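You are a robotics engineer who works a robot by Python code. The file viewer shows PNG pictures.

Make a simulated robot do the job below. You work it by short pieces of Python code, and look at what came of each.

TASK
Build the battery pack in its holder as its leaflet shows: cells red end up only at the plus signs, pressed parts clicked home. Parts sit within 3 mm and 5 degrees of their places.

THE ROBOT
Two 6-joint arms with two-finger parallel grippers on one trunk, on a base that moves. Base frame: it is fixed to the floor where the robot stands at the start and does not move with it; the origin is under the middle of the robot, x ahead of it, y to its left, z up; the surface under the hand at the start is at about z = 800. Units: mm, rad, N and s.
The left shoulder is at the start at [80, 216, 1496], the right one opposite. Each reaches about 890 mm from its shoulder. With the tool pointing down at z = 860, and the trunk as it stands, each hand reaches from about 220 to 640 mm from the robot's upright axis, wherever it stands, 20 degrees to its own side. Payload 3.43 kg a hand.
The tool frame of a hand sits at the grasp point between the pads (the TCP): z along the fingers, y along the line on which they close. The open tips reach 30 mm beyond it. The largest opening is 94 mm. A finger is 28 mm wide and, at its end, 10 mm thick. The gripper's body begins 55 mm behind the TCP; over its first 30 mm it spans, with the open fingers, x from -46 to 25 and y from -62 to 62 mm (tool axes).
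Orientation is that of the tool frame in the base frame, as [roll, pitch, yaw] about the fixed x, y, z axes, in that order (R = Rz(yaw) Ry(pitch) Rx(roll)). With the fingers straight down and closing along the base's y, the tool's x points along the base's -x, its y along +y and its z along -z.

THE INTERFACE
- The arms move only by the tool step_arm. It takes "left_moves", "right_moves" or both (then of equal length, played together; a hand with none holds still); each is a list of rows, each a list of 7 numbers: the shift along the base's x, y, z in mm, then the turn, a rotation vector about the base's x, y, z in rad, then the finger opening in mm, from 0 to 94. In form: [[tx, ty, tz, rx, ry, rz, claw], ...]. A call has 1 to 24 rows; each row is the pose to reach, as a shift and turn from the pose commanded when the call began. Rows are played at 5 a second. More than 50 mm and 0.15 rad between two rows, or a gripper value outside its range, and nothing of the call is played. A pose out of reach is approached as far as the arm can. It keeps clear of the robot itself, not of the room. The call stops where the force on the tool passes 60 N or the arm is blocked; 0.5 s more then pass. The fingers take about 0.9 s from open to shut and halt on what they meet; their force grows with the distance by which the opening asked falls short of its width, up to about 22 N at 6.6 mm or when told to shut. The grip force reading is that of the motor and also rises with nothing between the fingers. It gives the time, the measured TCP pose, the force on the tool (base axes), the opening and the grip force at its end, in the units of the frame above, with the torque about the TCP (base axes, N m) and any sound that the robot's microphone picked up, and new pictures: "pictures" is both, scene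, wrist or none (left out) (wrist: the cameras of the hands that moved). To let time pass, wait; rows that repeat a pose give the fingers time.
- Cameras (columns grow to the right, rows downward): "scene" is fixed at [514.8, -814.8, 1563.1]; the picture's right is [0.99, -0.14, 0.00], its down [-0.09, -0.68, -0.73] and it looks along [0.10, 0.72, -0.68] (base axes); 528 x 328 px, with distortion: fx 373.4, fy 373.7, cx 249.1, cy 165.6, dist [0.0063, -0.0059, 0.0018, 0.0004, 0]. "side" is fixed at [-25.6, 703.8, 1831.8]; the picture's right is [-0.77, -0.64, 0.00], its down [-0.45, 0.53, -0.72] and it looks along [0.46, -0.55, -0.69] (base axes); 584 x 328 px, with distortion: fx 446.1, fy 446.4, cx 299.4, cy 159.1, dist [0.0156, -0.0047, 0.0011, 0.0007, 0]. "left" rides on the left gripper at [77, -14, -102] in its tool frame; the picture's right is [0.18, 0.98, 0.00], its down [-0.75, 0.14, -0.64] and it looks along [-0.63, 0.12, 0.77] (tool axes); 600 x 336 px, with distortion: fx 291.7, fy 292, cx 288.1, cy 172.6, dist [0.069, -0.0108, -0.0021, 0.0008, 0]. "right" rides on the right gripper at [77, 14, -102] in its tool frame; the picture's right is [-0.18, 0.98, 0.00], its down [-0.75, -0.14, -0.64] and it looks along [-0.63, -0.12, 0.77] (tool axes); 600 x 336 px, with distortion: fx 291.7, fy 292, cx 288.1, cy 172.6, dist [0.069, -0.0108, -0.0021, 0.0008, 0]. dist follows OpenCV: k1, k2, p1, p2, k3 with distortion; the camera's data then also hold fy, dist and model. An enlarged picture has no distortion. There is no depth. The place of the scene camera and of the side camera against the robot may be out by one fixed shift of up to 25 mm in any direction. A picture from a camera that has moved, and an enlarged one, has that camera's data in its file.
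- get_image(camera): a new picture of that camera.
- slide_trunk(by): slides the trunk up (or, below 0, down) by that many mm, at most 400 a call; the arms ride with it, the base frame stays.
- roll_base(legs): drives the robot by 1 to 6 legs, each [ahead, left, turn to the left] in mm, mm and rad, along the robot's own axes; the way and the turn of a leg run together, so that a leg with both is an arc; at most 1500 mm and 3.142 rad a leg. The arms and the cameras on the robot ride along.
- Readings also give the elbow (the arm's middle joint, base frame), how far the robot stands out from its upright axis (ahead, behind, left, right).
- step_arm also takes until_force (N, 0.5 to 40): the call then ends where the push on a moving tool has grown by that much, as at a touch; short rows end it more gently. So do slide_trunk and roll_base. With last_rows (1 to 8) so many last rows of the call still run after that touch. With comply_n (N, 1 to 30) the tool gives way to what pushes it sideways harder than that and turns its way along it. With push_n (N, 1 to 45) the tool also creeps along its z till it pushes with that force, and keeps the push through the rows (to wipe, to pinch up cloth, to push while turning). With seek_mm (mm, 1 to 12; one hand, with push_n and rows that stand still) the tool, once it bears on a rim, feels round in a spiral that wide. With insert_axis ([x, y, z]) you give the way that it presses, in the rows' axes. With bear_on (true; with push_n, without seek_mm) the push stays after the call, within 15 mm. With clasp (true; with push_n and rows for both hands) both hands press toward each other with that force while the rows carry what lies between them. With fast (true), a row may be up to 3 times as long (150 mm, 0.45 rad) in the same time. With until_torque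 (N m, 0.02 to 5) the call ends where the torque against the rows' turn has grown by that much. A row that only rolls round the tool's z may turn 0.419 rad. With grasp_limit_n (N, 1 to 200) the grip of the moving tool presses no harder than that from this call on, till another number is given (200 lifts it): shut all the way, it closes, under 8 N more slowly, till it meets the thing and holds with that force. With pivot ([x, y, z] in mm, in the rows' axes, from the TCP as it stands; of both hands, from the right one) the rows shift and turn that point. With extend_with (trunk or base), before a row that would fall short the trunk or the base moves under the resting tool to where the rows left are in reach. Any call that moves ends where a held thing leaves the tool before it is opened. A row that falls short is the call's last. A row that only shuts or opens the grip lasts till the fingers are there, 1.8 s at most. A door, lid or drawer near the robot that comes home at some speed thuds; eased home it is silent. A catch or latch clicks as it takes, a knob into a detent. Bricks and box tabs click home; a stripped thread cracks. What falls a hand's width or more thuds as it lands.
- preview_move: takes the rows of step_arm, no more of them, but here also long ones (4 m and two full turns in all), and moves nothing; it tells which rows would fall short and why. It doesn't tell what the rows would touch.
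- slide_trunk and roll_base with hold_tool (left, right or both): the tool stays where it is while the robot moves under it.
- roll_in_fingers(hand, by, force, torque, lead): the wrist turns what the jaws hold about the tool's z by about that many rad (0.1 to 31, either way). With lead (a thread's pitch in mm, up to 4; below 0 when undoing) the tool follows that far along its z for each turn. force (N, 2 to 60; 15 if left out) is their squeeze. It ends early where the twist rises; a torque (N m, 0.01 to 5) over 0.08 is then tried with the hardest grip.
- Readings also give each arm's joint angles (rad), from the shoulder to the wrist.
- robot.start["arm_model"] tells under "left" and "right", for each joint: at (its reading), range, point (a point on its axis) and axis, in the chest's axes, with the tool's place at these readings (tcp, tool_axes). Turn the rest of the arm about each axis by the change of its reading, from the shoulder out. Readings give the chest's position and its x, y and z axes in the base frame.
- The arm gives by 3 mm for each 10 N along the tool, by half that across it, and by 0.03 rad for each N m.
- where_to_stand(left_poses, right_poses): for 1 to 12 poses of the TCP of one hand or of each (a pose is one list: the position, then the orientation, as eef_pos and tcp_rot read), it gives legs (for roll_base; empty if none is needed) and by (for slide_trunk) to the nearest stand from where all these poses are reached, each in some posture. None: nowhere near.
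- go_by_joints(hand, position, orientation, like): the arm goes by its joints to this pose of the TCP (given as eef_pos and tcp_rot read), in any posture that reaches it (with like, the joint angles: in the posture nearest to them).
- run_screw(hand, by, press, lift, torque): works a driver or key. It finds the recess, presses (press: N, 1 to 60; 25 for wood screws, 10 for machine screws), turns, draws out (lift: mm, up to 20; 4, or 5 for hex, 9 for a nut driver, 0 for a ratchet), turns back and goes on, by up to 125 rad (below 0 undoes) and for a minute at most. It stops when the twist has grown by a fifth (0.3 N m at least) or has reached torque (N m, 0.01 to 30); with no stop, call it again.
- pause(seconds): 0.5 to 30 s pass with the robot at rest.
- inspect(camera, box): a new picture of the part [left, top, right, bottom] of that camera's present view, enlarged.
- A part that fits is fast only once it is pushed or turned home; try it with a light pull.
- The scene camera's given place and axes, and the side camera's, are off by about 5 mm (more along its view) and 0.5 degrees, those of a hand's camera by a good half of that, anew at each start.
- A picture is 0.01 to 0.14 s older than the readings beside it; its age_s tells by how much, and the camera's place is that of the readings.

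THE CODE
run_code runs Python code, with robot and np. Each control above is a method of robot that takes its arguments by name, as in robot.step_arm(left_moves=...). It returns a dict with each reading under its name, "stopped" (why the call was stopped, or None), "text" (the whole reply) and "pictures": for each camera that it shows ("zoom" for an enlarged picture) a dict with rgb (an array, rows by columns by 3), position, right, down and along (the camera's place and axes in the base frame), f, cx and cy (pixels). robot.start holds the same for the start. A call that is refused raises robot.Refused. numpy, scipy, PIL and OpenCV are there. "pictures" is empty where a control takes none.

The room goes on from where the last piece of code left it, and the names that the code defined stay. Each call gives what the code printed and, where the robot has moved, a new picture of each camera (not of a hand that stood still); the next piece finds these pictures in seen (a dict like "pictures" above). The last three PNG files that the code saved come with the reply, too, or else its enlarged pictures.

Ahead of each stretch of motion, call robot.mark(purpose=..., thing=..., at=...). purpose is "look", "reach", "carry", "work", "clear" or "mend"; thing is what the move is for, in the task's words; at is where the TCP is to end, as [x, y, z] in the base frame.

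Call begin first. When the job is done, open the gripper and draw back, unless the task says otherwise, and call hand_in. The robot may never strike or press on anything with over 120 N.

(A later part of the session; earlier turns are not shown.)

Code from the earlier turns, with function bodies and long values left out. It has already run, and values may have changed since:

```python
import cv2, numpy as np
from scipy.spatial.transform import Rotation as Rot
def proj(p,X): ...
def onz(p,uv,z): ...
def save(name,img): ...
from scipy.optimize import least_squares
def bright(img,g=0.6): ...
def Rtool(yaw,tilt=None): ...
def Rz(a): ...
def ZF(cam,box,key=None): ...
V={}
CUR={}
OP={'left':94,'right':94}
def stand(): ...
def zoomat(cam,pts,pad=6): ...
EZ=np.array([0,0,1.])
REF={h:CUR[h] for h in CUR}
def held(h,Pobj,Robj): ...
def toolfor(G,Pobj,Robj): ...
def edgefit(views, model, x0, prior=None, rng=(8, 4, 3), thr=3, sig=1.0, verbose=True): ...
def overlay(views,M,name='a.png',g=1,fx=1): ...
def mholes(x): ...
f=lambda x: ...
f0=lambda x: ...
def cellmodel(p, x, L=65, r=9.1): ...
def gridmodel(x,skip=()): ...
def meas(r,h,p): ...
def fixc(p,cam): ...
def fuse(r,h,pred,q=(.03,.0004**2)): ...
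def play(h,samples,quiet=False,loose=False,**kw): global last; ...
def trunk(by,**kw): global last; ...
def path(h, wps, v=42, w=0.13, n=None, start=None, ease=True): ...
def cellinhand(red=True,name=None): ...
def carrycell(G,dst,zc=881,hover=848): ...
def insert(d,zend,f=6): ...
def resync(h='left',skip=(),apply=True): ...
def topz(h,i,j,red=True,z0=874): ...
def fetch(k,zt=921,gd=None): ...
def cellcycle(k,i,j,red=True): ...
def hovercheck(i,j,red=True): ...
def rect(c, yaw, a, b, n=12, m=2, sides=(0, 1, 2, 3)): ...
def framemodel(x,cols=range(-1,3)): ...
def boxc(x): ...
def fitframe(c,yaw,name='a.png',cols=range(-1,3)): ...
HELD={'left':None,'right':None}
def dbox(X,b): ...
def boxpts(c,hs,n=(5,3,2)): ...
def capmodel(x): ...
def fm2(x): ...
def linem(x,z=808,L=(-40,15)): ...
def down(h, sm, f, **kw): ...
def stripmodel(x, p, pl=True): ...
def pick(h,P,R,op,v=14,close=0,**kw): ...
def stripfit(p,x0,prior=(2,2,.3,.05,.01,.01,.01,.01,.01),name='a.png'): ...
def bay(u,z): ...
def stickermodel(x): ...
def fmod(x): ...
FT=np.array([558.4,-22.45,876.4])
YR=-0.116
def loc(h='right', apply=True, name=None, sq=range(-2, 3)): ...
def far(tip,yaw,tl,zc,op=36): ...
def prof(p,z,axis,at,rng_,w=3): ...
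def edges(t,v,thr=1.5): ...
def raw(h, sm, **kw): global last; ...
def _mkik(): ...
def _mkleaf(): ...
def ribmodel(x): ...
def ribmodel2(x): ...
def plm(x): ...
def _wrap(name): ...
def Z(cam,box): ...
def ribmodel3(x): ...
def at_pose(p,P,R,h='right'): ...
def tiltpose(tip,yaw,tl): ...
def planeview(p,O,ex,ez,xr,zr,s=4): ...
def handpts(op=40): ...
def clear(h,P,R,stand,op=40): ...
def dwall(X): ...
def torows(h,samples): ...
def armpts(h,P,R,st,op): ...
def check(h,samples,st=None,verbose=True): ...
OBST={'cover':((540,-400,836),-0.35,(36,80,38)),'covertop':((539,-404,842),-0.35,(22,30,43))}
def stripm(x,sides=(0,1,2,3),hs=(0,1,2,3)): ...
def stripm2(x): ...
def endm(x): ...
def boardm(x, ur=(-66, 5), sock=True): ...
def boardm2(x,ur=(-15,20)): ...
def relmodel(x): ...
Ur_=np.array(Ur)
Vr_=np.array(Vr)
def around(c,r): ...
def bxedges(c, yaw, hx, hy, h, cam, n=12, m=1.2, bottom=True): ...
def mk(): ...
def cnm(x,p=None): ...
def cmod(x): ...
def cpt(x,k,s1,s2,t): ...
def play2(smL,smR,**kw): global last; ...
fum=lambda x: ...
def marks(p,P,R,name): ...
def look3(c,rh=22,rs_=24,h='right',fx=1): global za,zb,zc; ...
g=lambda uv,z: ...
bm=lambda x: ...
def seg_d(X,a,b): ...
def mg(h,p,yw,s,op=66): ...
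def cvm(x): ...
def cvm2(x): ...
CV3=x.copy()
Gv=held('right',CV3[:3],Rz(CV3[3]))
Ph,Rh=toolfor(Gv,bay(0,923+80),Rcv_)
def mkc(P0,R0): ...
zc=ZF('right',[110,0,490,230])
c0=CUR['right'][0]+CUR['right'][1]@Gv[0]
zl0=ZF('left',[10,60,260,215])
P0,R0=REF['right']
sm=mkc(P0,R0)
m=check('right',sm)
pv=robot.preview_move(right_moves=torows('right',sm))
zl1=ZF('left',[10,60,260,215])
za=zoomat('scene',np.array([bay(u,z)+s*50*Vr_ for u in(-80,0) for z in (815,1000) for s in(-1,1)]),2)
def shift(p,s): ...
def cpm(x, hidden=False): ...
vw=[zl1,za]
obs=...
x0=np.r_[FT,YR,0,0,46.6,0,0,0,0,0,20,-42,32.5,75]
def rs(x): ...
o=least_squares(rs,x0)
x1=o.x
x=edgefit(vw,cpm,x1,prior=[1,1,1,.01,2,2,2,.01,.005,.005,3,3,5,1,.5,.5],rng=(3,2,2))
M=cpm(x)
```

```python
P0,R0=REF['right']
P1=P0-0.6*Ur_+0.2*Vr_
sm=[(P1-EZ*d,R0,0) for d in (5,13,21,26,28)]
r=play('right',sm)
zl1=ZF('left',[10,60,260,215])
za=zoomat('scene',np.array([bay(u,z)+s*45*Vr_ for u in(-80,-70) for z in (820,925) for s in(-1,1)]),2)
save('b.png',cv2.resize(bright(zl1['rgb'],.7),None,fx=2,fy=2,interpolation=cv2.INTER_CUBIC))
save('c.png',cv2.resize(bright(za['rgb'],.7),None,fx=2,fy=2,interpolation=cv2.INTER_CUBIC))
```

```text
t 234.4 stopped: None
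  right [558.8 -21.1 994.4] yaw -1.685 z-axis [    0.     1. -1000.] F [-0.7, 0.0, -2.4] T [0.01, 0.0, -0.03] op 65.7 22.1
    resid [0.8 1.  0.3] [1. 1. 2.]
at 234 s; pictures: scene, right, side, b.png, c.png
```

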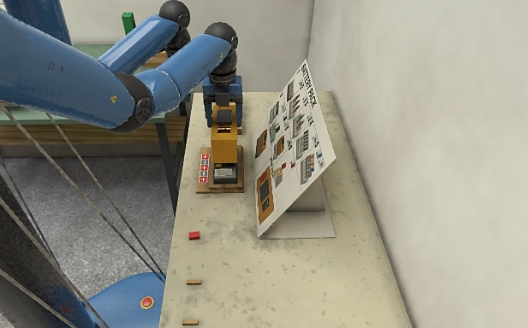

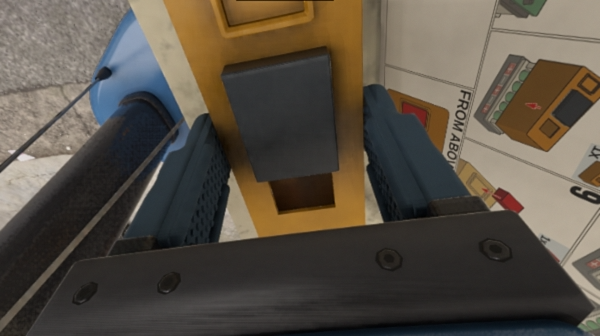

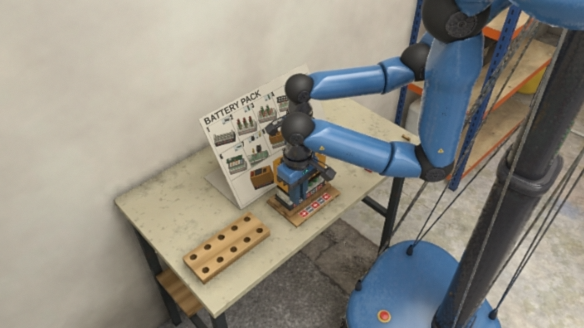

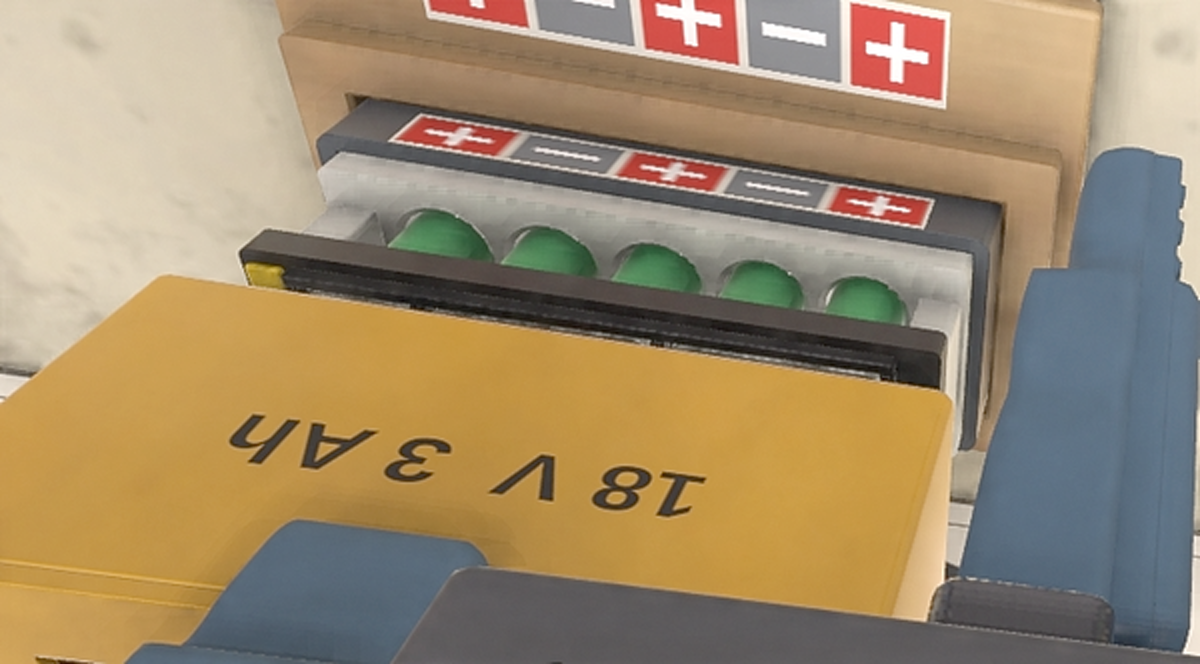

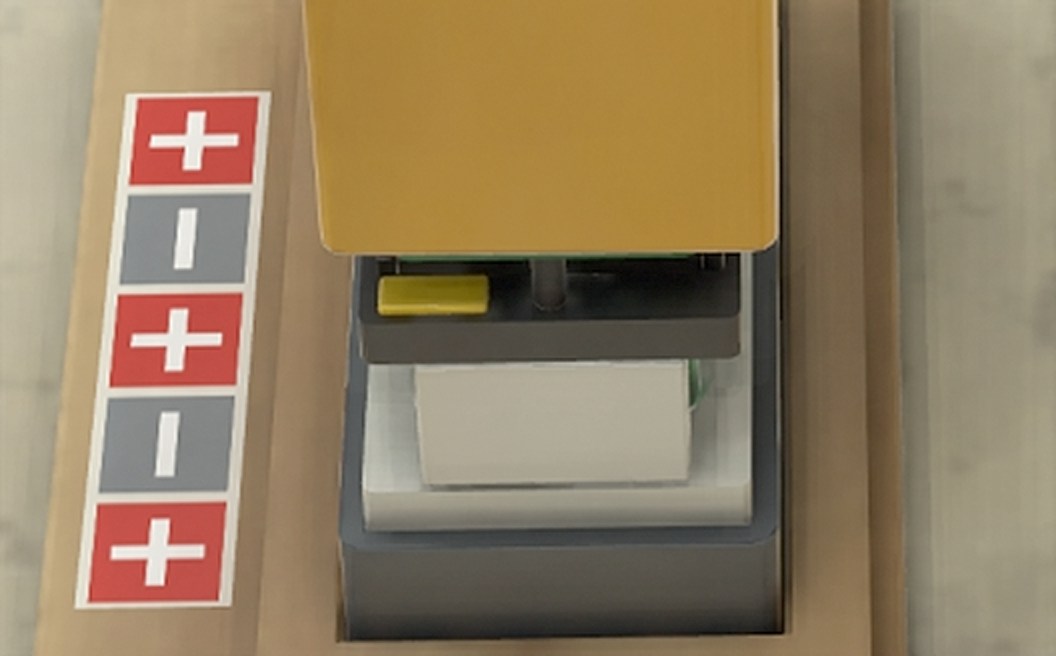

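```python
vw=[zl1,za]
def cpm(x):
    out=[];Rf=Rz(x[3]);Rc=Rf@Rz(x[7])@Rot.from_rotvec([x[8],x[9],0]).as_matrix();A,B,H=x[14],x[15],80;a,b=A,B;k=1.2
    for vi,p in enumerate(vw):
        c=np.array(x[:3])+(0 if vi==0 else shift(p,x[10:13]));cc=c+Rf@np.array(x[4:7]);zb_=x[13]
        L=lambda a_,b_,n=14:c+np.linspace(a_,b_,n)@Rf.T;C=lambda a_,b_,n=14:cc+np.linspace(a_,b_,n)@Rc.T
        if vi==0:
            M=[L([-27.8,-66,-8],[-27.8,66,-8],24),L([-27.2,-70.3,-7],[-27.2,-70.3,-1],6),L([-24,70.9,0],[-16,70.9,0],8),L([-a+5,b,zb_],[a-8,b,zb_]),L([-a+k,-b+k,zb_-16],[-a+k,-b+k,zb_-3],8),L([-a,-66,zb_],[-a,-58,zb_],6),L([-a,60,zb_],[-a,69,zb_],6),L([-a,-b+.3,zb_],[-a+9,-b,zb_],6)[2:],
               C([-A,-68,0],[-A,68,0],30),C([-A+k,-B+k,3],[-A+k,-B+k,36]),C([-A+5,B,0],[-A+36,B,0])]
        else:
            M=[L([-24,-70.9,-8],[24,-70.9,-8]),L([-27.8,-69,-6],[-27.8,-69,-1],6),L([27.8,-69,-6],[27.8,-69,-1],6),L([-a+6,-b,zb_],[a-6,-b,zb_]),L([a,-b+6,zb_],[a,-b+50,zb_]),L([-a,-b+6,zb_],[-a,-b+50,zb_]),
               C([-A+5,-B,0],[A-5,-B,0]),C([-A,-B+4,3],[-A,-B+4,40],20),C([A,-B+4,3],[A,-B+4,40],20)]
        out+=[(m,0,[vi]) for m in M]
    return out
obs=[(0,'p',(-31.6,-74,-1),(318,142)),(0,'p',(-31.6,74,-1),(990,248)),(0,'p',(31.6,74,-1),(975,448)),(0,'f',(-27.2,-70.3,0),(239,251)),(0,'f',(-27.2,70.3,0),(941,356)),
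(0,'c',(-31.6,-74,0),(160,276)),(0,'c',(-31.6,74,0),(948,396)),
(1,'p',(-32.8,-75,-1),(339,545)),(1,'p',(32.8,-75,-1),(780,538)),(1,'f',(-27.8,-70.9,0),(359,321)),(1,'f',(27.8,-70.9,0),(739,316)),(1,'c',(-32.8,-75,0),(321,253)),(1,'c',(32.8,-75,0),(777,248))]
x0=np.r_[FT,YR,0,0,18,0,0,0,0,0,-20,-42,32.8,75]
o=least_squares(rs,x0);x1=o.x;print(x1.round(3).tolist(),np.abs(o.fun).max())
x=edgefit(vw,cpm,x1,prior=[1,1,1,.01,2,2,2,.01,.005,.005,3,3,5,1,.3,.3],rng=(3,2,2))
M=cpm(x)
for vi,n in ((0,'a.png'),(1,'b.png')): overlay([vw[vi]],[(m[0],0) for m in M if vi in m[2]],n,.7,2)
```

```text
[557.172, -21.41, 879.129, -0.109, 1.222, 0.631, 16.913, -0.005, 0.001, 0.001, 2.522, 4.203, -21.654, -41.207, 32.8, 75.0] 2.968306844505719
fit [557.196, -21.063, 878.325, -0.111, 1.169, 0.223, 17.398, -0.001, 0.002, 0.015, 2.777, 4.112, -27.582, -41.215, 32.935, 75.469] n 233 med 0.25
at 234 s; pictures: a.png, b.png
```

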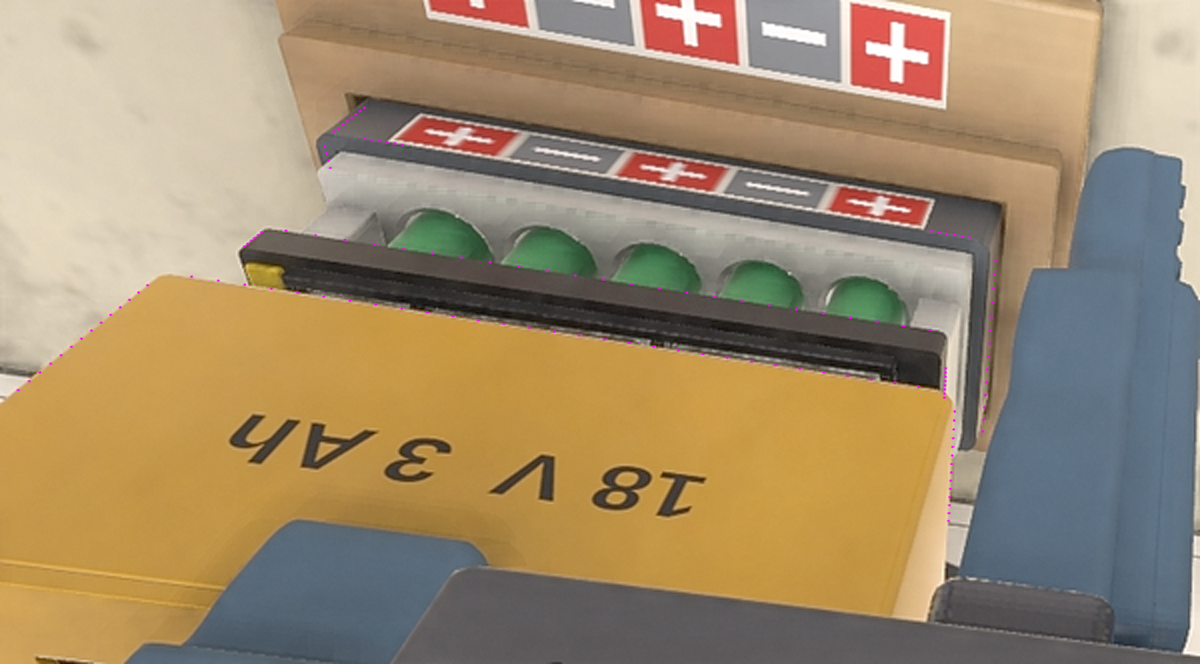

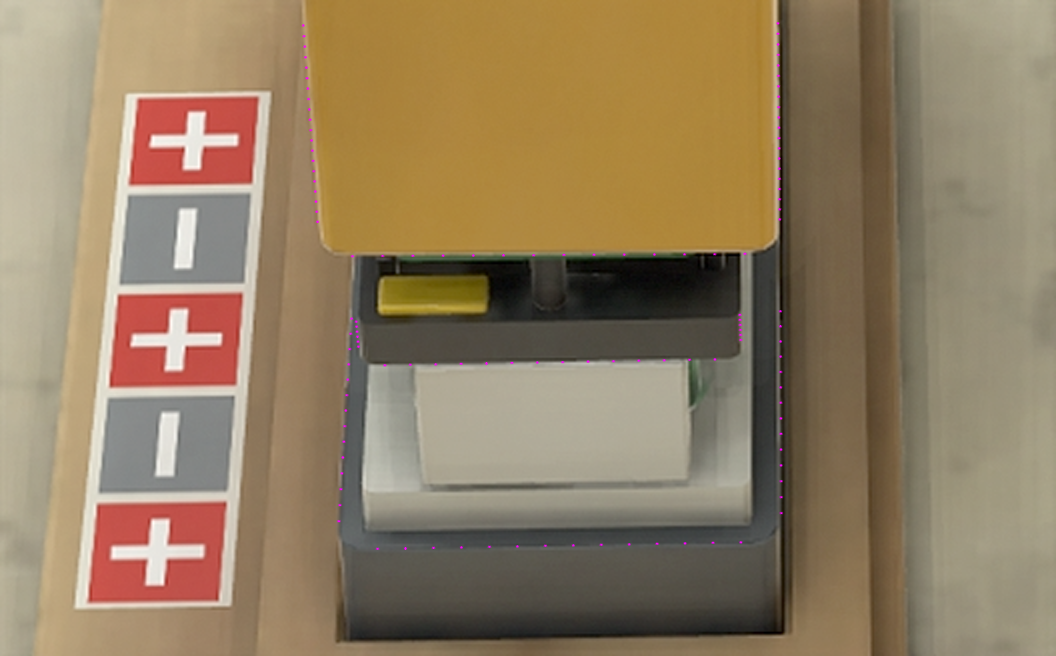

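```python
P0,R0=REF['right']
R1=Rot.from_rotvec(-0.004*Ur_).as_matrix()@Rz(0.002)@R0
P1=P0-0.3*Ur_-1.3*Vr_
sm=[(P1-EZ*d,R1,0) for d in (2,6,11,16,21,26,31,36,41,46,50,53.5,56.5,59,61)]
r=down('right',sm,4)
def lookc():
    global zl1,za,zc
    zl1=ZF('left',[10,60,260,215])
    za=zoomat('scene',np.array([bay(u,z)+s*45*Vr_ for u in(-80,-20) for z in (820,925) for s in(-1,1)]),2)
    zc=ZF('right',[200,130,400,240])
    save('a.png',bright(zc['rgb'],.7))
    save('b.png',cv2.resize(bright(zl1['rgb'],.7),None,fx=2,fy=2,interpolation=cv2.INTER_CUBIC))
    save('c.png',cv2.resize(bright(za['rgb'],.7),None,fx=2,fy=2,interpolation=cv2.INTER_CUBIC))
lookc()
```

```text
t 238.1 stopped: stopped in row 15 (right hand): the force on the tool changed by as much as was asked; the commanded pose now lies on the row's line, as far along as the tool got
  right [557.9 -21.1 937. ] yaw -1.684 z-axis [    6.    -0. -1000.] F [-0.7, -0.5, -1.7] T [-0.03, 0.04, 0.01] op 65.7 22.3
    stopped in row 15 (right hand): the force on the tool changed by as much as was asked; the commanded pose now lies on the row's line, as far along as the tool got
    resid [0.4 0.2 3.7] [-0. -2. -1.]
at 238 s; pictures: scene, right, side, a.png, b.png, c.png
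```

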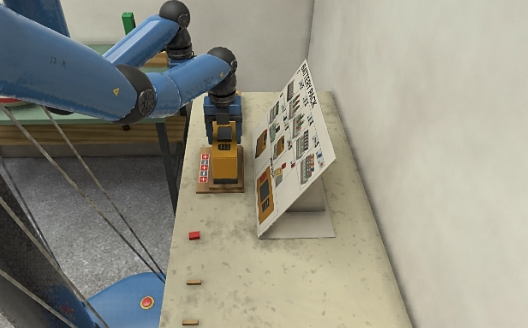

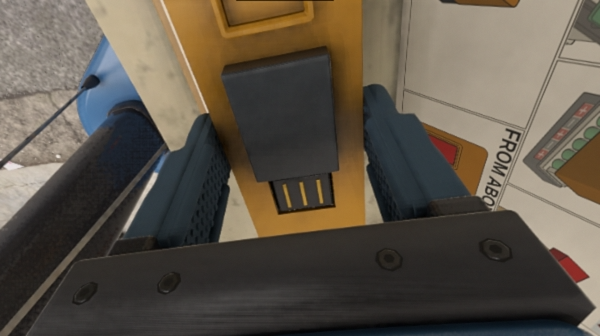

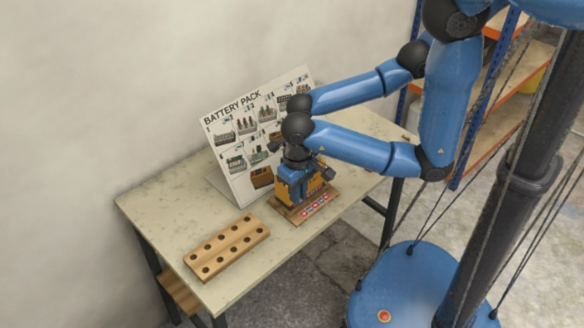

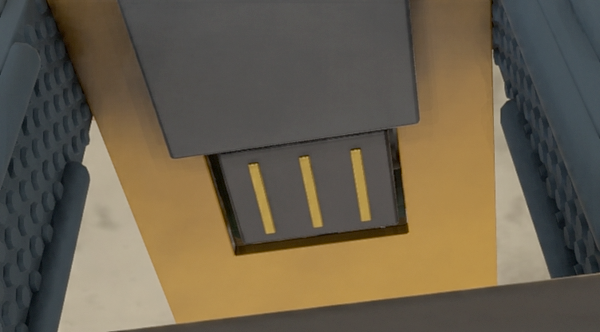

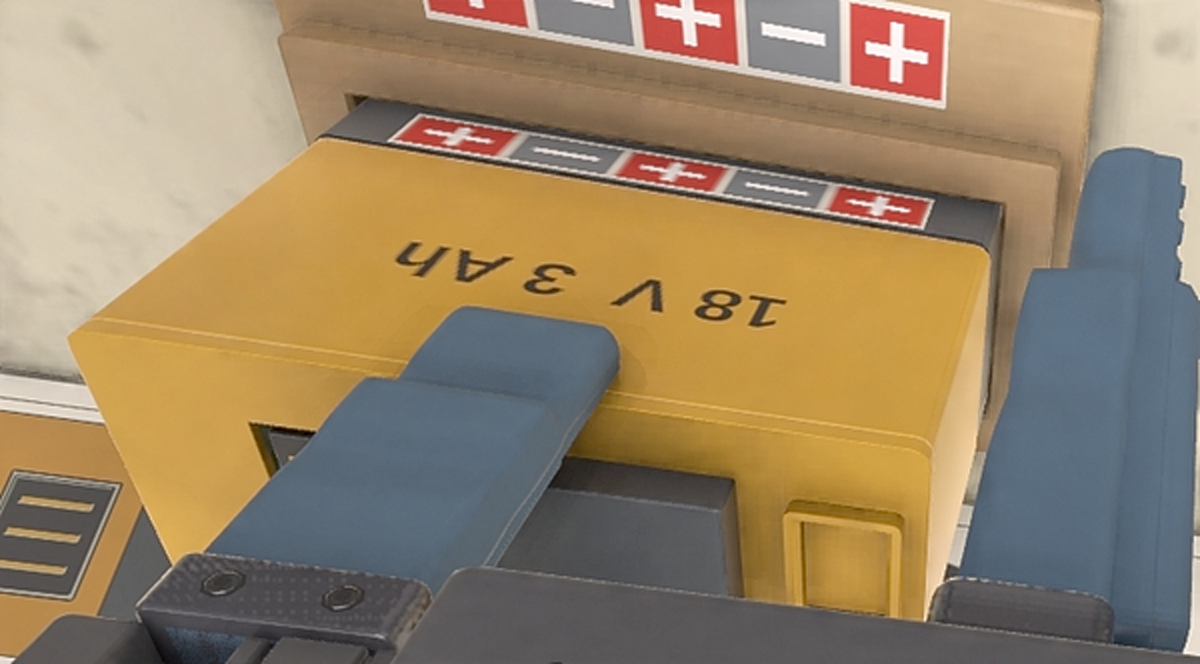

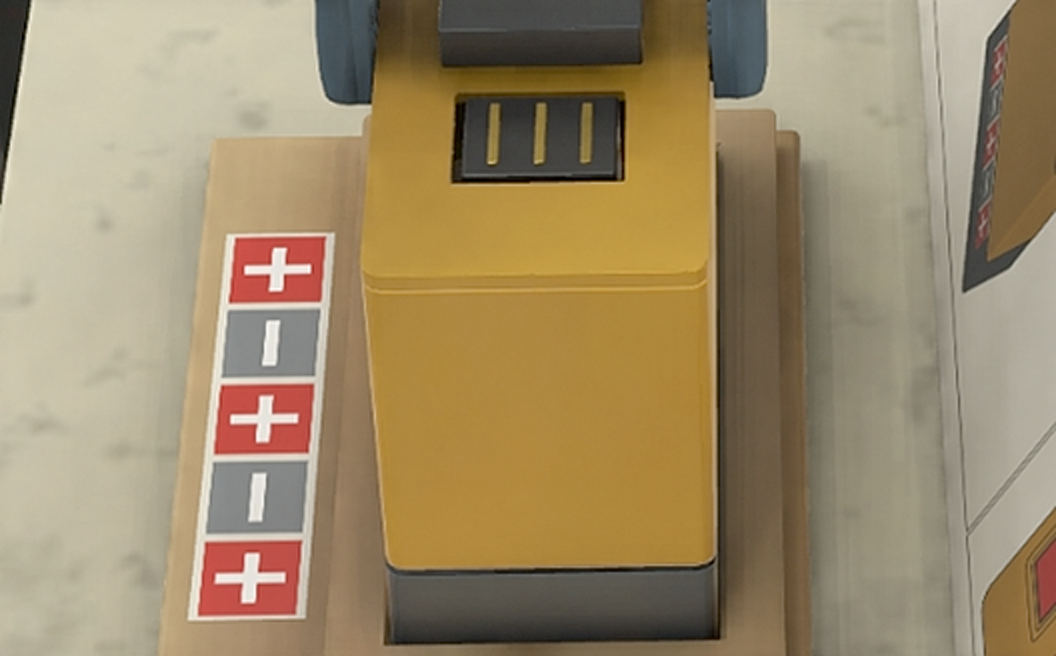

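```python
P0,R0=REF['right'];Pv0=P0.copy()
robot.mark(purpose='work',thing='cover',at=[float(P0[0]),float(P0[1]),935.5])
r=raw('right',[(P0-EZ*d,R0,0) for d in (2,4,6,7.5,8.5)])
lookc()
```

```text
t 239.2 stopped: None
  right [557.5 -21.  935.4] yaw -1.684 z-axis [    6.    -1. -1000.] F [-0.9, -4.6, 13.3] T [-0.16, 0.22, -0.01] op 65.7 21.6
    heard: snap
at 239 s; pictures: scene, side, a.png, b.png, c.png
```

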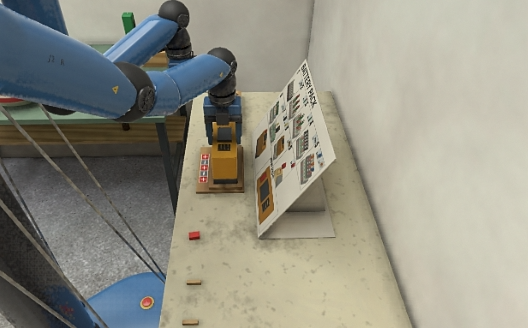

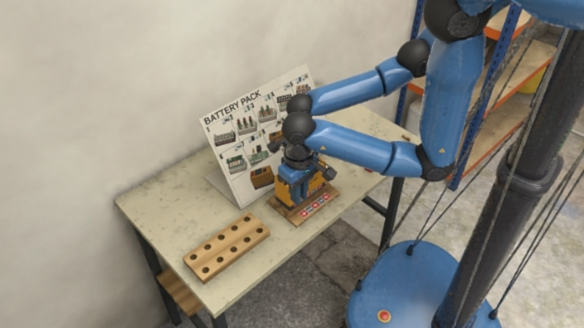

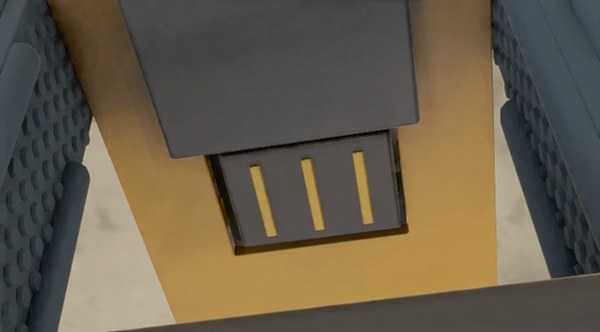

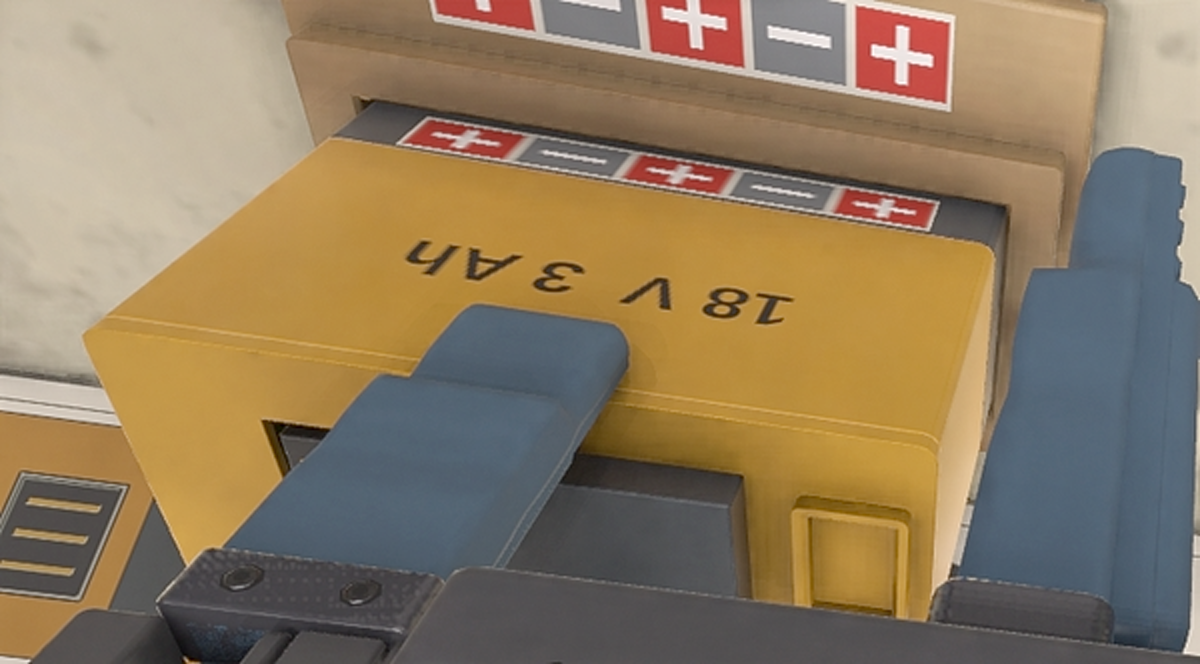

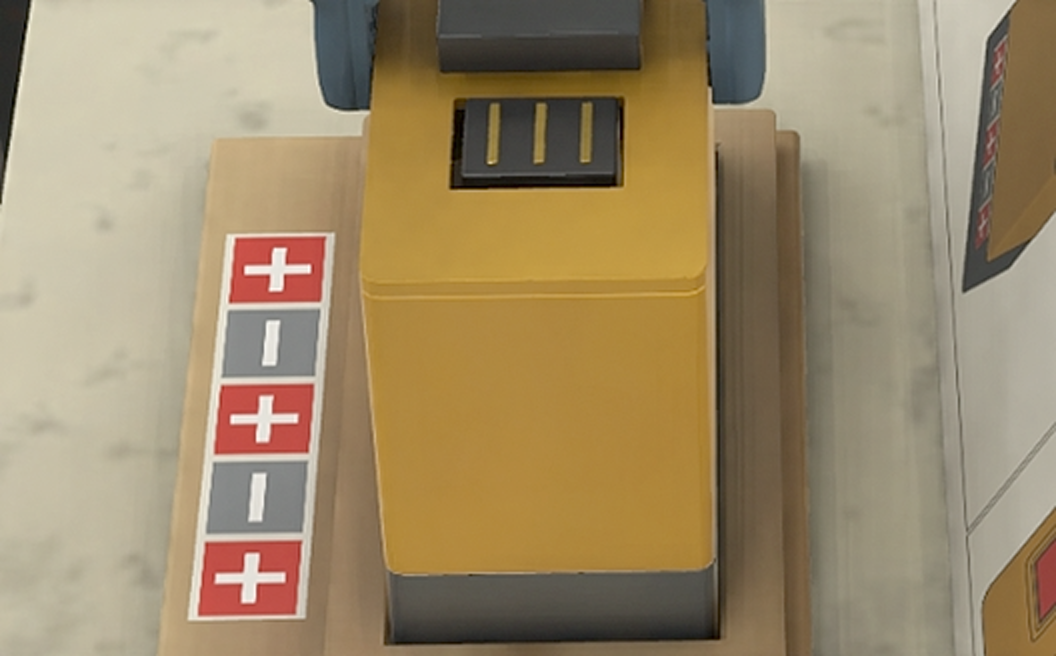

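```python
za=zoomat('scene',around([456,-265,805],20),2); zb=zoomat('side',around([456,-265,805],24),2)
save('a.png',cv2.resize(bright(za['rgb'],.8),None,fx=2,fy=2,interpolation=cv2.INTER_CUBIC)); save('b.png',cv2.resize(bright(zb['rgb'],.8),None,fx=2,fy=2,interpolation=cv2.INTER_CUBIC))
zc=ZF('right',[190,0,350,70]);save('c.png',cv2.resize(bright(zc['rgb'],.8),None,fx=2,fy=2,interpolation=cv2.INTER_CUBIC))
```

```text
at 239 s; pictures: a.png, b.png, c.png
```

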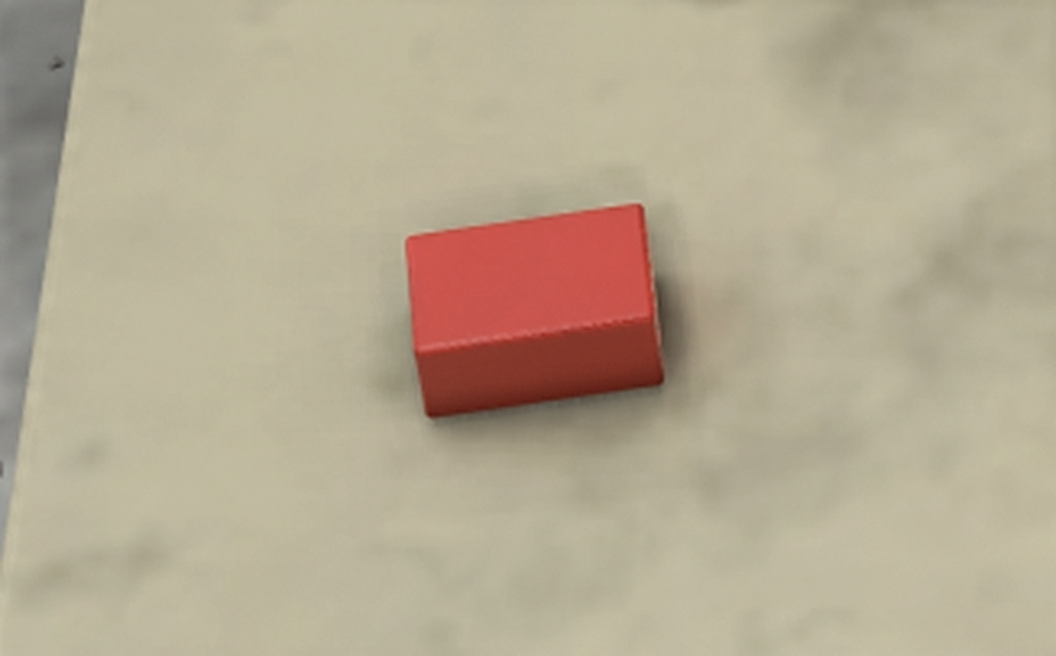

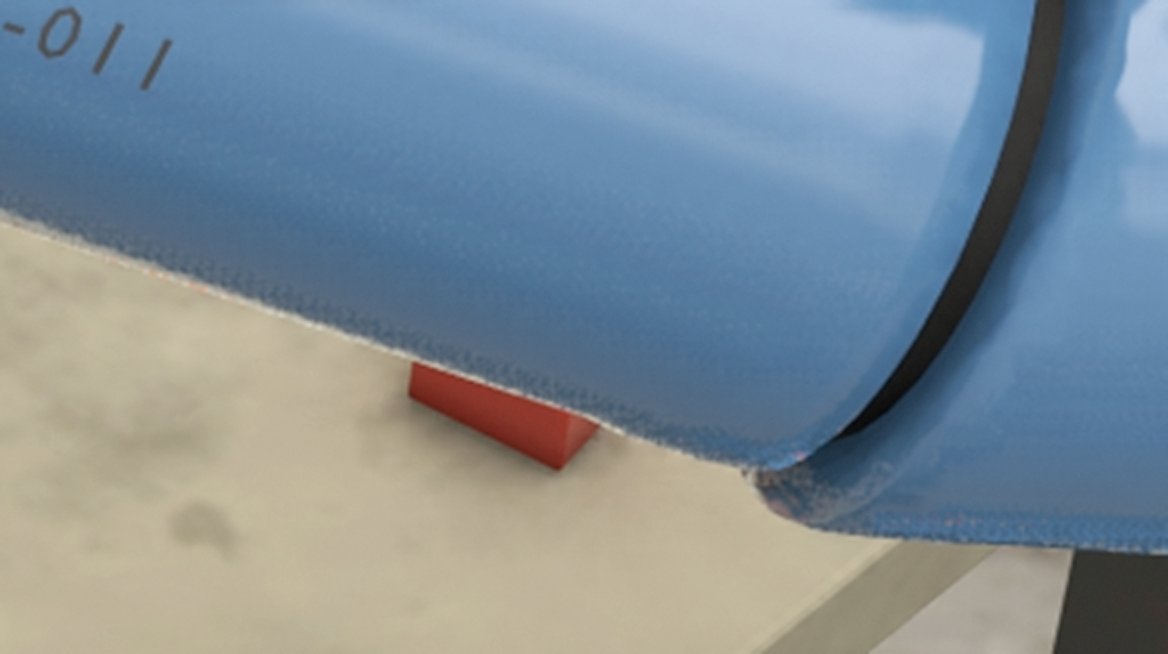

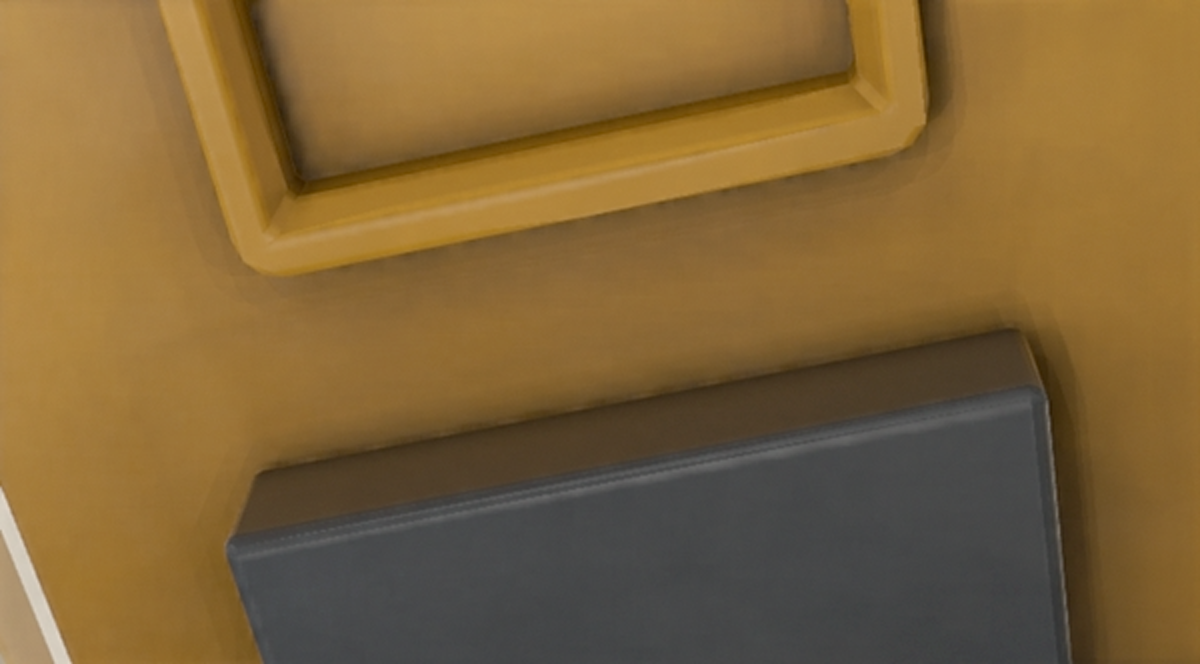

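```python
q=onz(za,np.array([(427,418),(664,383)])/2,797.8);print(q)
q2=onz(zb,np.array([(409,396),(560,471)])/2,797.8);print(q2)
t=onz(za,np.array([(416,352),(654,317),(642,203),(405,238)])/2,810);print(t,t.mean(0))
bm_=lambda x:[(e,0) for e in bxedges([x[0],x[1],797.8],x[2],x[3],x[4],x[5],za['position'])]
d=q[1]-q[0]
x=edgefit([za],bm_,[*t.mean(0)[:2],np.arctan2(d[1],d[0]),np.linalg.norm(d)/2,7.7,12.2],rng=(6,4,3));BT=x.copy()
st=stand()
yb=BT[2]-np.pi/2
print([mg('left',p,yw,st,40) for p,yw in(((BT[0],BT[1],835),yb),((565.2,36.3,955),-1.687),((BT[0],BT[1],835),yb+np.pi),((565.2,36.3,955),1.455))])
```

```text
[[ 443.5  -267.87  797.8 ]
 [ 469.51 -266.75  797.8 ]]
[[ 473.75 -246.02  797.8 ]
 [ 448.46 -247.29  797.8 ]]
[[ 443.63 -267.94  810.  ]
 [ 469.51 -266.81  810.  ]
 [ 468.81 -251.2   810.  ]
 [ 442.73 -252.42  810.  ]] [ 456.17 -259.59  810.  ]
fit [456.082, -259.55, 0.051, 13.132, 7.865, 12.433] n 96 med 0.25
[0.59, 0.215, 0.59, 0.215]
at 239 s; pictures: none, as the robot has not moved
```

```python
P0,R0=REF['right'];Pu=np.r_[Pv0[:2],935.8]
HELD['right']=None;HELD['left']=None
OBST.clear();OBST['pack']=((558.4,-22.2,857),YR,(33,75.5,60));OBST['blk']=((559.8,-10,915),YR,(20,27,11.5))
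BTc=np.array([458,-257.5])
def mk2(N=17):
    o=OP['right'];OP['right']=84
    sR=path('right',[(Pu+EZ*24-4*Ur_,R0,84,18),((552,-130,985),Rtool(-1.65),84),((545,-330,985),Rtool(-1.5),84),((540,-560,965),Rtool(-1.3),84)],start=(Pu,R0),v=46)
    OP['right']=o
    sL=path('left',[((466,40,995),Rtool(-0.45),22),((466,-90,965),Rtool(-1.0),32),((460,-215,905),Rtool(yb+.1),40),((*BTc,862),Rtool(yb),42,28)])
    return sR,sL
sR,sL=mk2();print(len(sR),len(sL))
def pad(sR,sL,k):
    sL=[(REF['left'][0],REF['left'][1],OP['left'])]*k+sL
    n=max(len(sR),len(sL));return sR+[sR[-1]]*(n-len(sR)),sL+[sL[-1]]*(n-len(sL))
for k in (0,2,4):
    a_,b_=pad(sR,sL,k);ds=[]
    for s1,s2 in zip(a_,b_):
        _,X1,r1=armpts('right',s1[0],s1[1],st,84);_,X2,r2=armpts('left',s2[0],s2[1],st,s2[2])
        ds.append(round((np.linalg.norm(X1[:,None]-X2[None],axis=2)-r1[:,None]-r2[None]).min()))
    print(k,ds)
check('right',sR);check('left',sL)
a_,b_=pad(sR,sL,3)
print(robot.preview_move(left_moves=torows('left',b_),right_moves=torows('right',a_))['text'])
```

```text
15 14
0 [41, 31, 39, 46, 49, 52, 57, 63, 69, 77, 80, 94, 115, 148, 166]
2 [54, 60, 66, 73, 81, 90, 100, 110, 121, 131, 138, 143, 153, 171, 171, 166]
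4 [54, 60, 77, 104, 122, 134, 148, 162, 174, 185, 196, 206, 212, 219, 210, 189, 171, 166]
rows 15 joint margin 0.120@9 leaf 89@0 wall 284@14 {'pack': (18, 0), 'blk': (31, 0)}
rows 14 joint margin 0.071@0 leaf 131@13 wall 413@13 {'pack': (26, 7), 'blk': (49, 5)}
every row is in reach
at 239 s; pictures: scene, side
```

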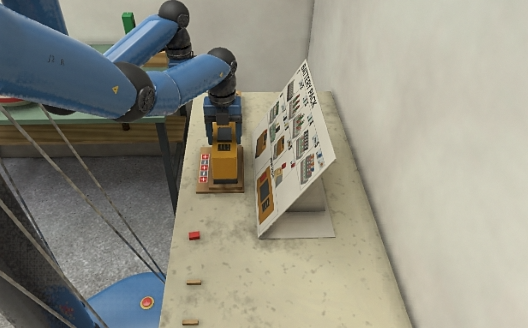

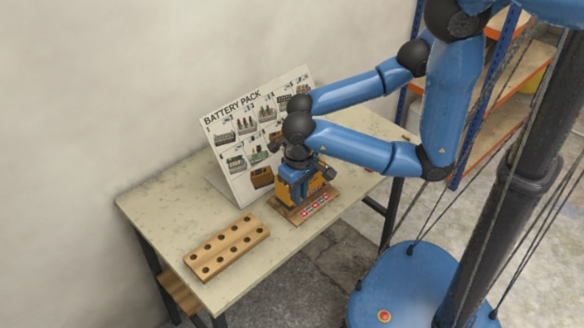

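```python
robot.mark(purpose='work',thing='cover',at=[float(Pu[0]),float(Pu[1]),936.0])
r=raw('right',[(np.r_[Pu[:2],z],R0,0) for z in (932,935.5,937.3)])
lookc()
```

```text
t 240.0 stopped: None
  right [557.6 -21.  935.3] yaw -1.684 z-axis [    6.    -1. -1000.] F [0.8, -0.8, -4.4] T [-0.01, 0.07, 0.0] op 65.7 21.9
at 240 s; pictures: scene, side, a.png, b.png, c.png
```

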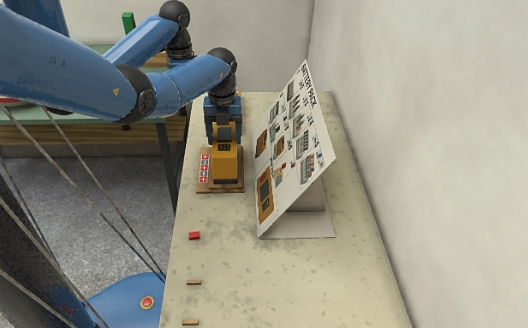

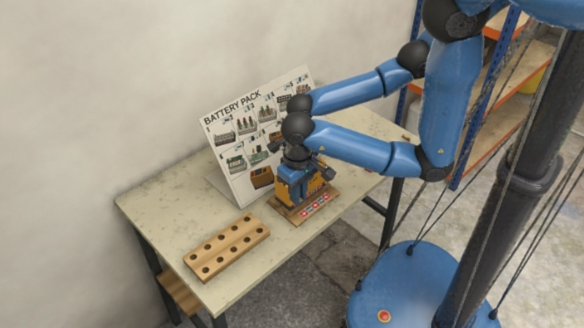

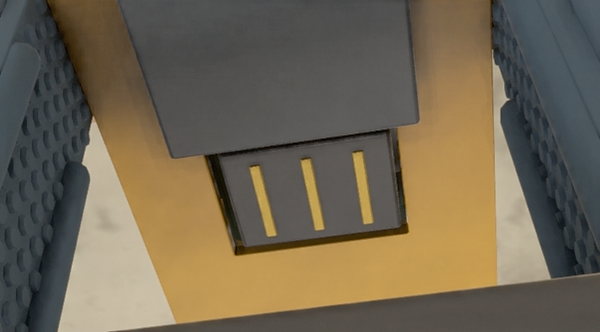

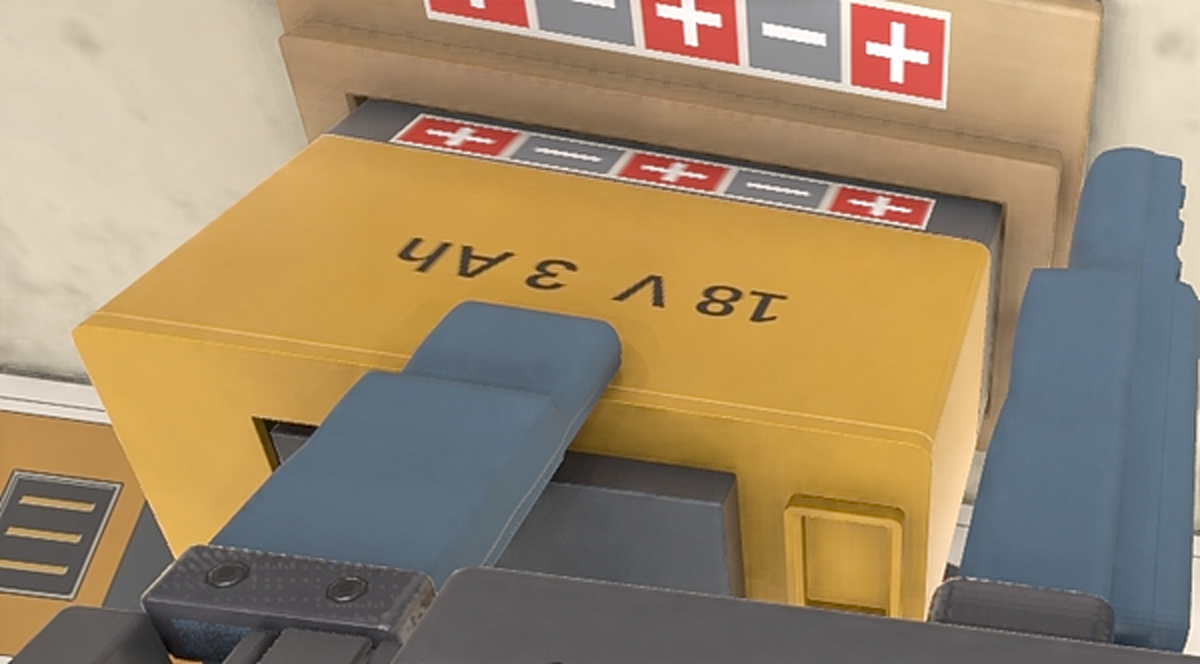

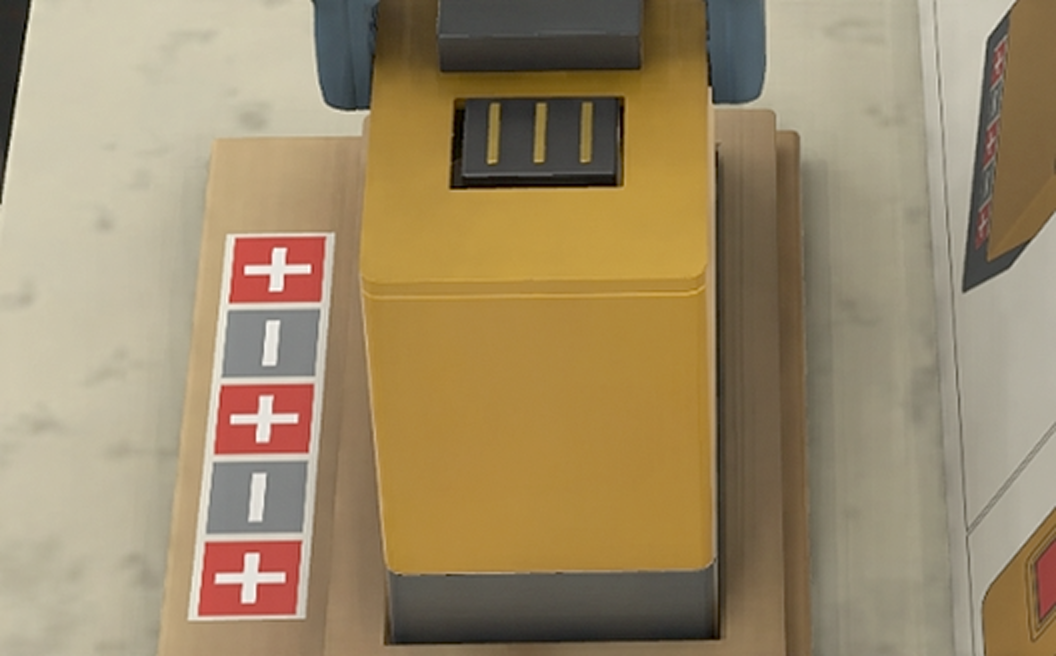

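```python
Pu=REF['right'][0].copy()
robot.mark(purpose='clear',thing='cover',at=[540.,-560.,965.])
r=raw('right',[(Pu,R0,84)])
assert r['right_opening']>80
sR,sL=mk2();a_,b_=pad(sR,sL,3)
robot.mark(purpose='reach',thing='red button',at=[float(BTc[0]),float(BTc[1]),836.0])
r=play2(b_,a_)
zl=zoomat('left',around([*BTc,804],16),2);V['Lbt']=zl
bm_=lambda x:[(e,0) for e in bxedges([x[0],x[1],x[2]],x[3],x[4],x[5],x[6],zl['position'])]
x0=np.array([*BTc,797.8,BT[2],13,7.75,12.3]);overlay([zl],bm_(x0),'a.png',.8,2)
```

```text
t 240.8 stopped: None
  right [558.5 -19.7 937.3] yaw -1.684 z-axis [    7.    -0. -1000.] F [-0.1, 0.2, -0.3] T [-0.02, 0.0, 0.01] op 83.9 0.2
left (array([-0.53, -0.65, -0.76]), array([ 0.,  0., -0.]))
right (array([-0.61,  0.37, -0.3 ]), array([-0., -0., -0.]))
t 245.0 stopped: None
  left [ 457.8 -257.7  861.7] yaw -1.521 z-axis [   -0.     0. -1000.] F [-0.3, -0.4, -0.1] T [-0.01, -0.03, -0.01] op 41.8 0.1
  right [ 539.8 -559.9  964.9] yaw -1.300 z-axis [    0.    -0. -1000.] F [0.3, 0.2, 0.8] T [-0.01, 0.0, 0.03] op 83.9 0.0
at 245 s; pictures: scene, right, left, side, a.png
```

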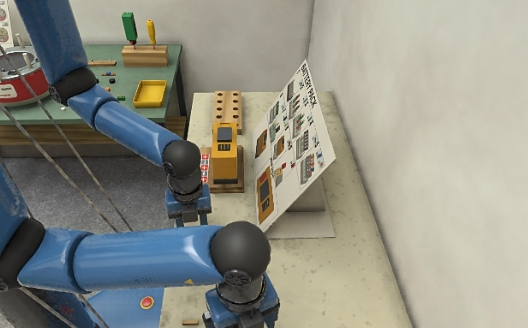

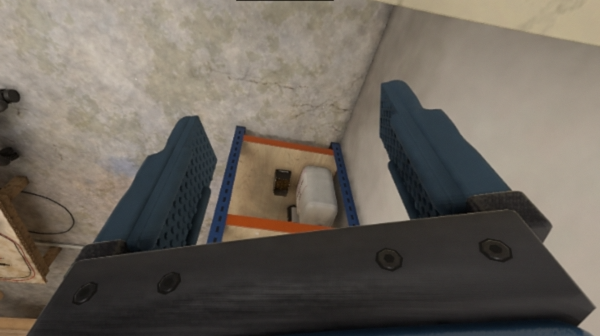

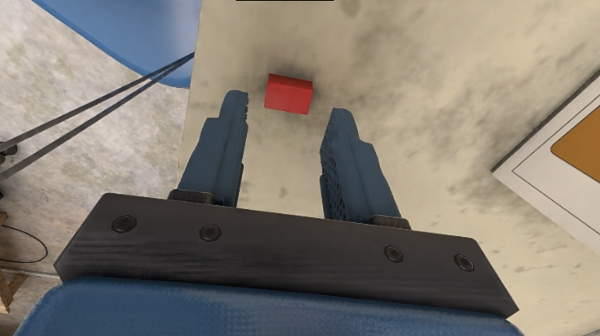

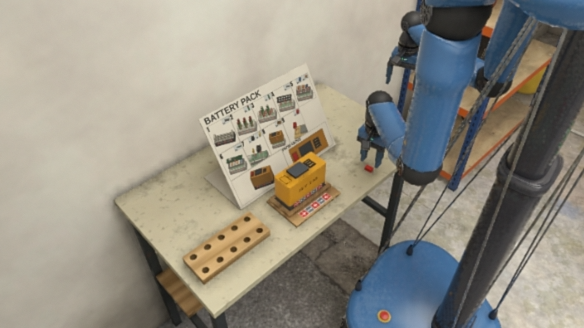

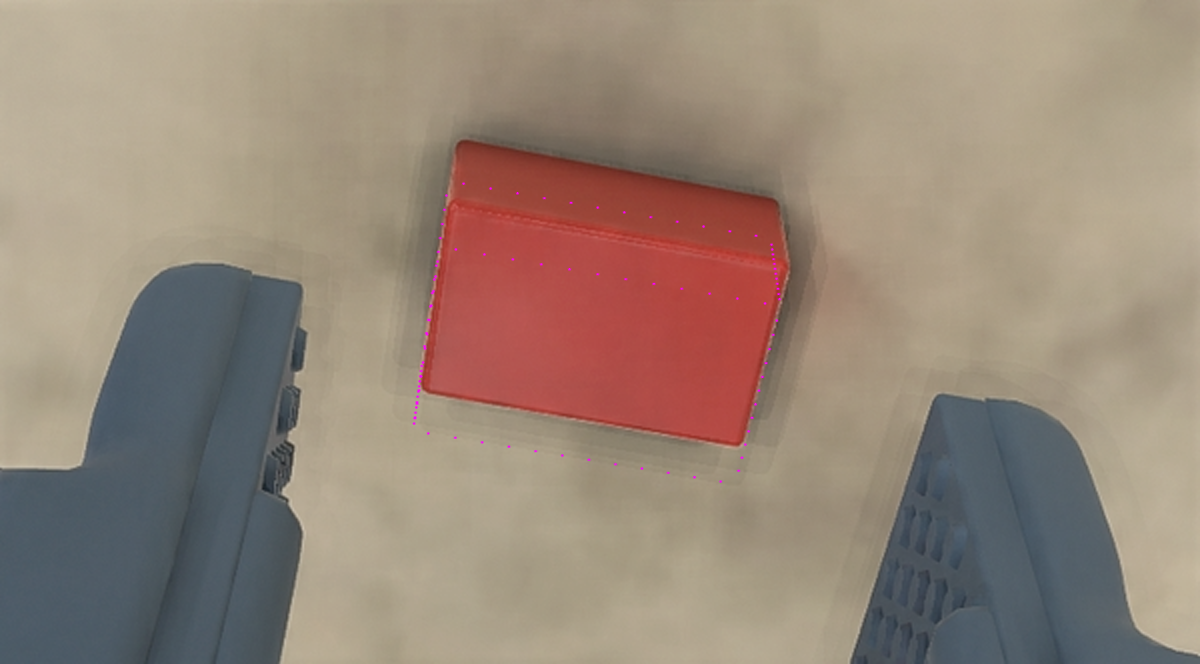

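```python
x0[1]+=3.6
bm2=lambda x:bm_(np.r_[x[:2],797.8,x[2:]])
x=edgefit([zl],bm2,np.r_[x0[:2],x0[3:]],prior=[3,3,.05,.3,.3,.5],rng=(8,4,3));BT2=x.copy();overlay([zl],bm2(x),'a.png',.8,1)
zb=zoomat('side',around(bay(52,918),26),2);za=zoomat('scene',around(bay(52,918),22),2)
save('b.png',cv2.resize(bright(zb['rgb'],.9),None,fx=2,fy=2,interpolation=cv2.INTER_CUBIC));save('c.png',cv2.resize(bright(za['rgb'],.9),None,fx=2,fy=2,interpolation=cv2.INTER_CUBIC))
print(zb['f'],np.linalg.norm(zb['position']-bay(59,918)),zb['along'])
```

```text
fit [457.799, -254.098, 0.045, 12.848, 7.736, 12.43] n 100 med 0.28
4179.9 1271.4536226013206 [ 0.46 -0.55 -0.69]
at 245 s; pictures: a.png, b.png, c.png
```

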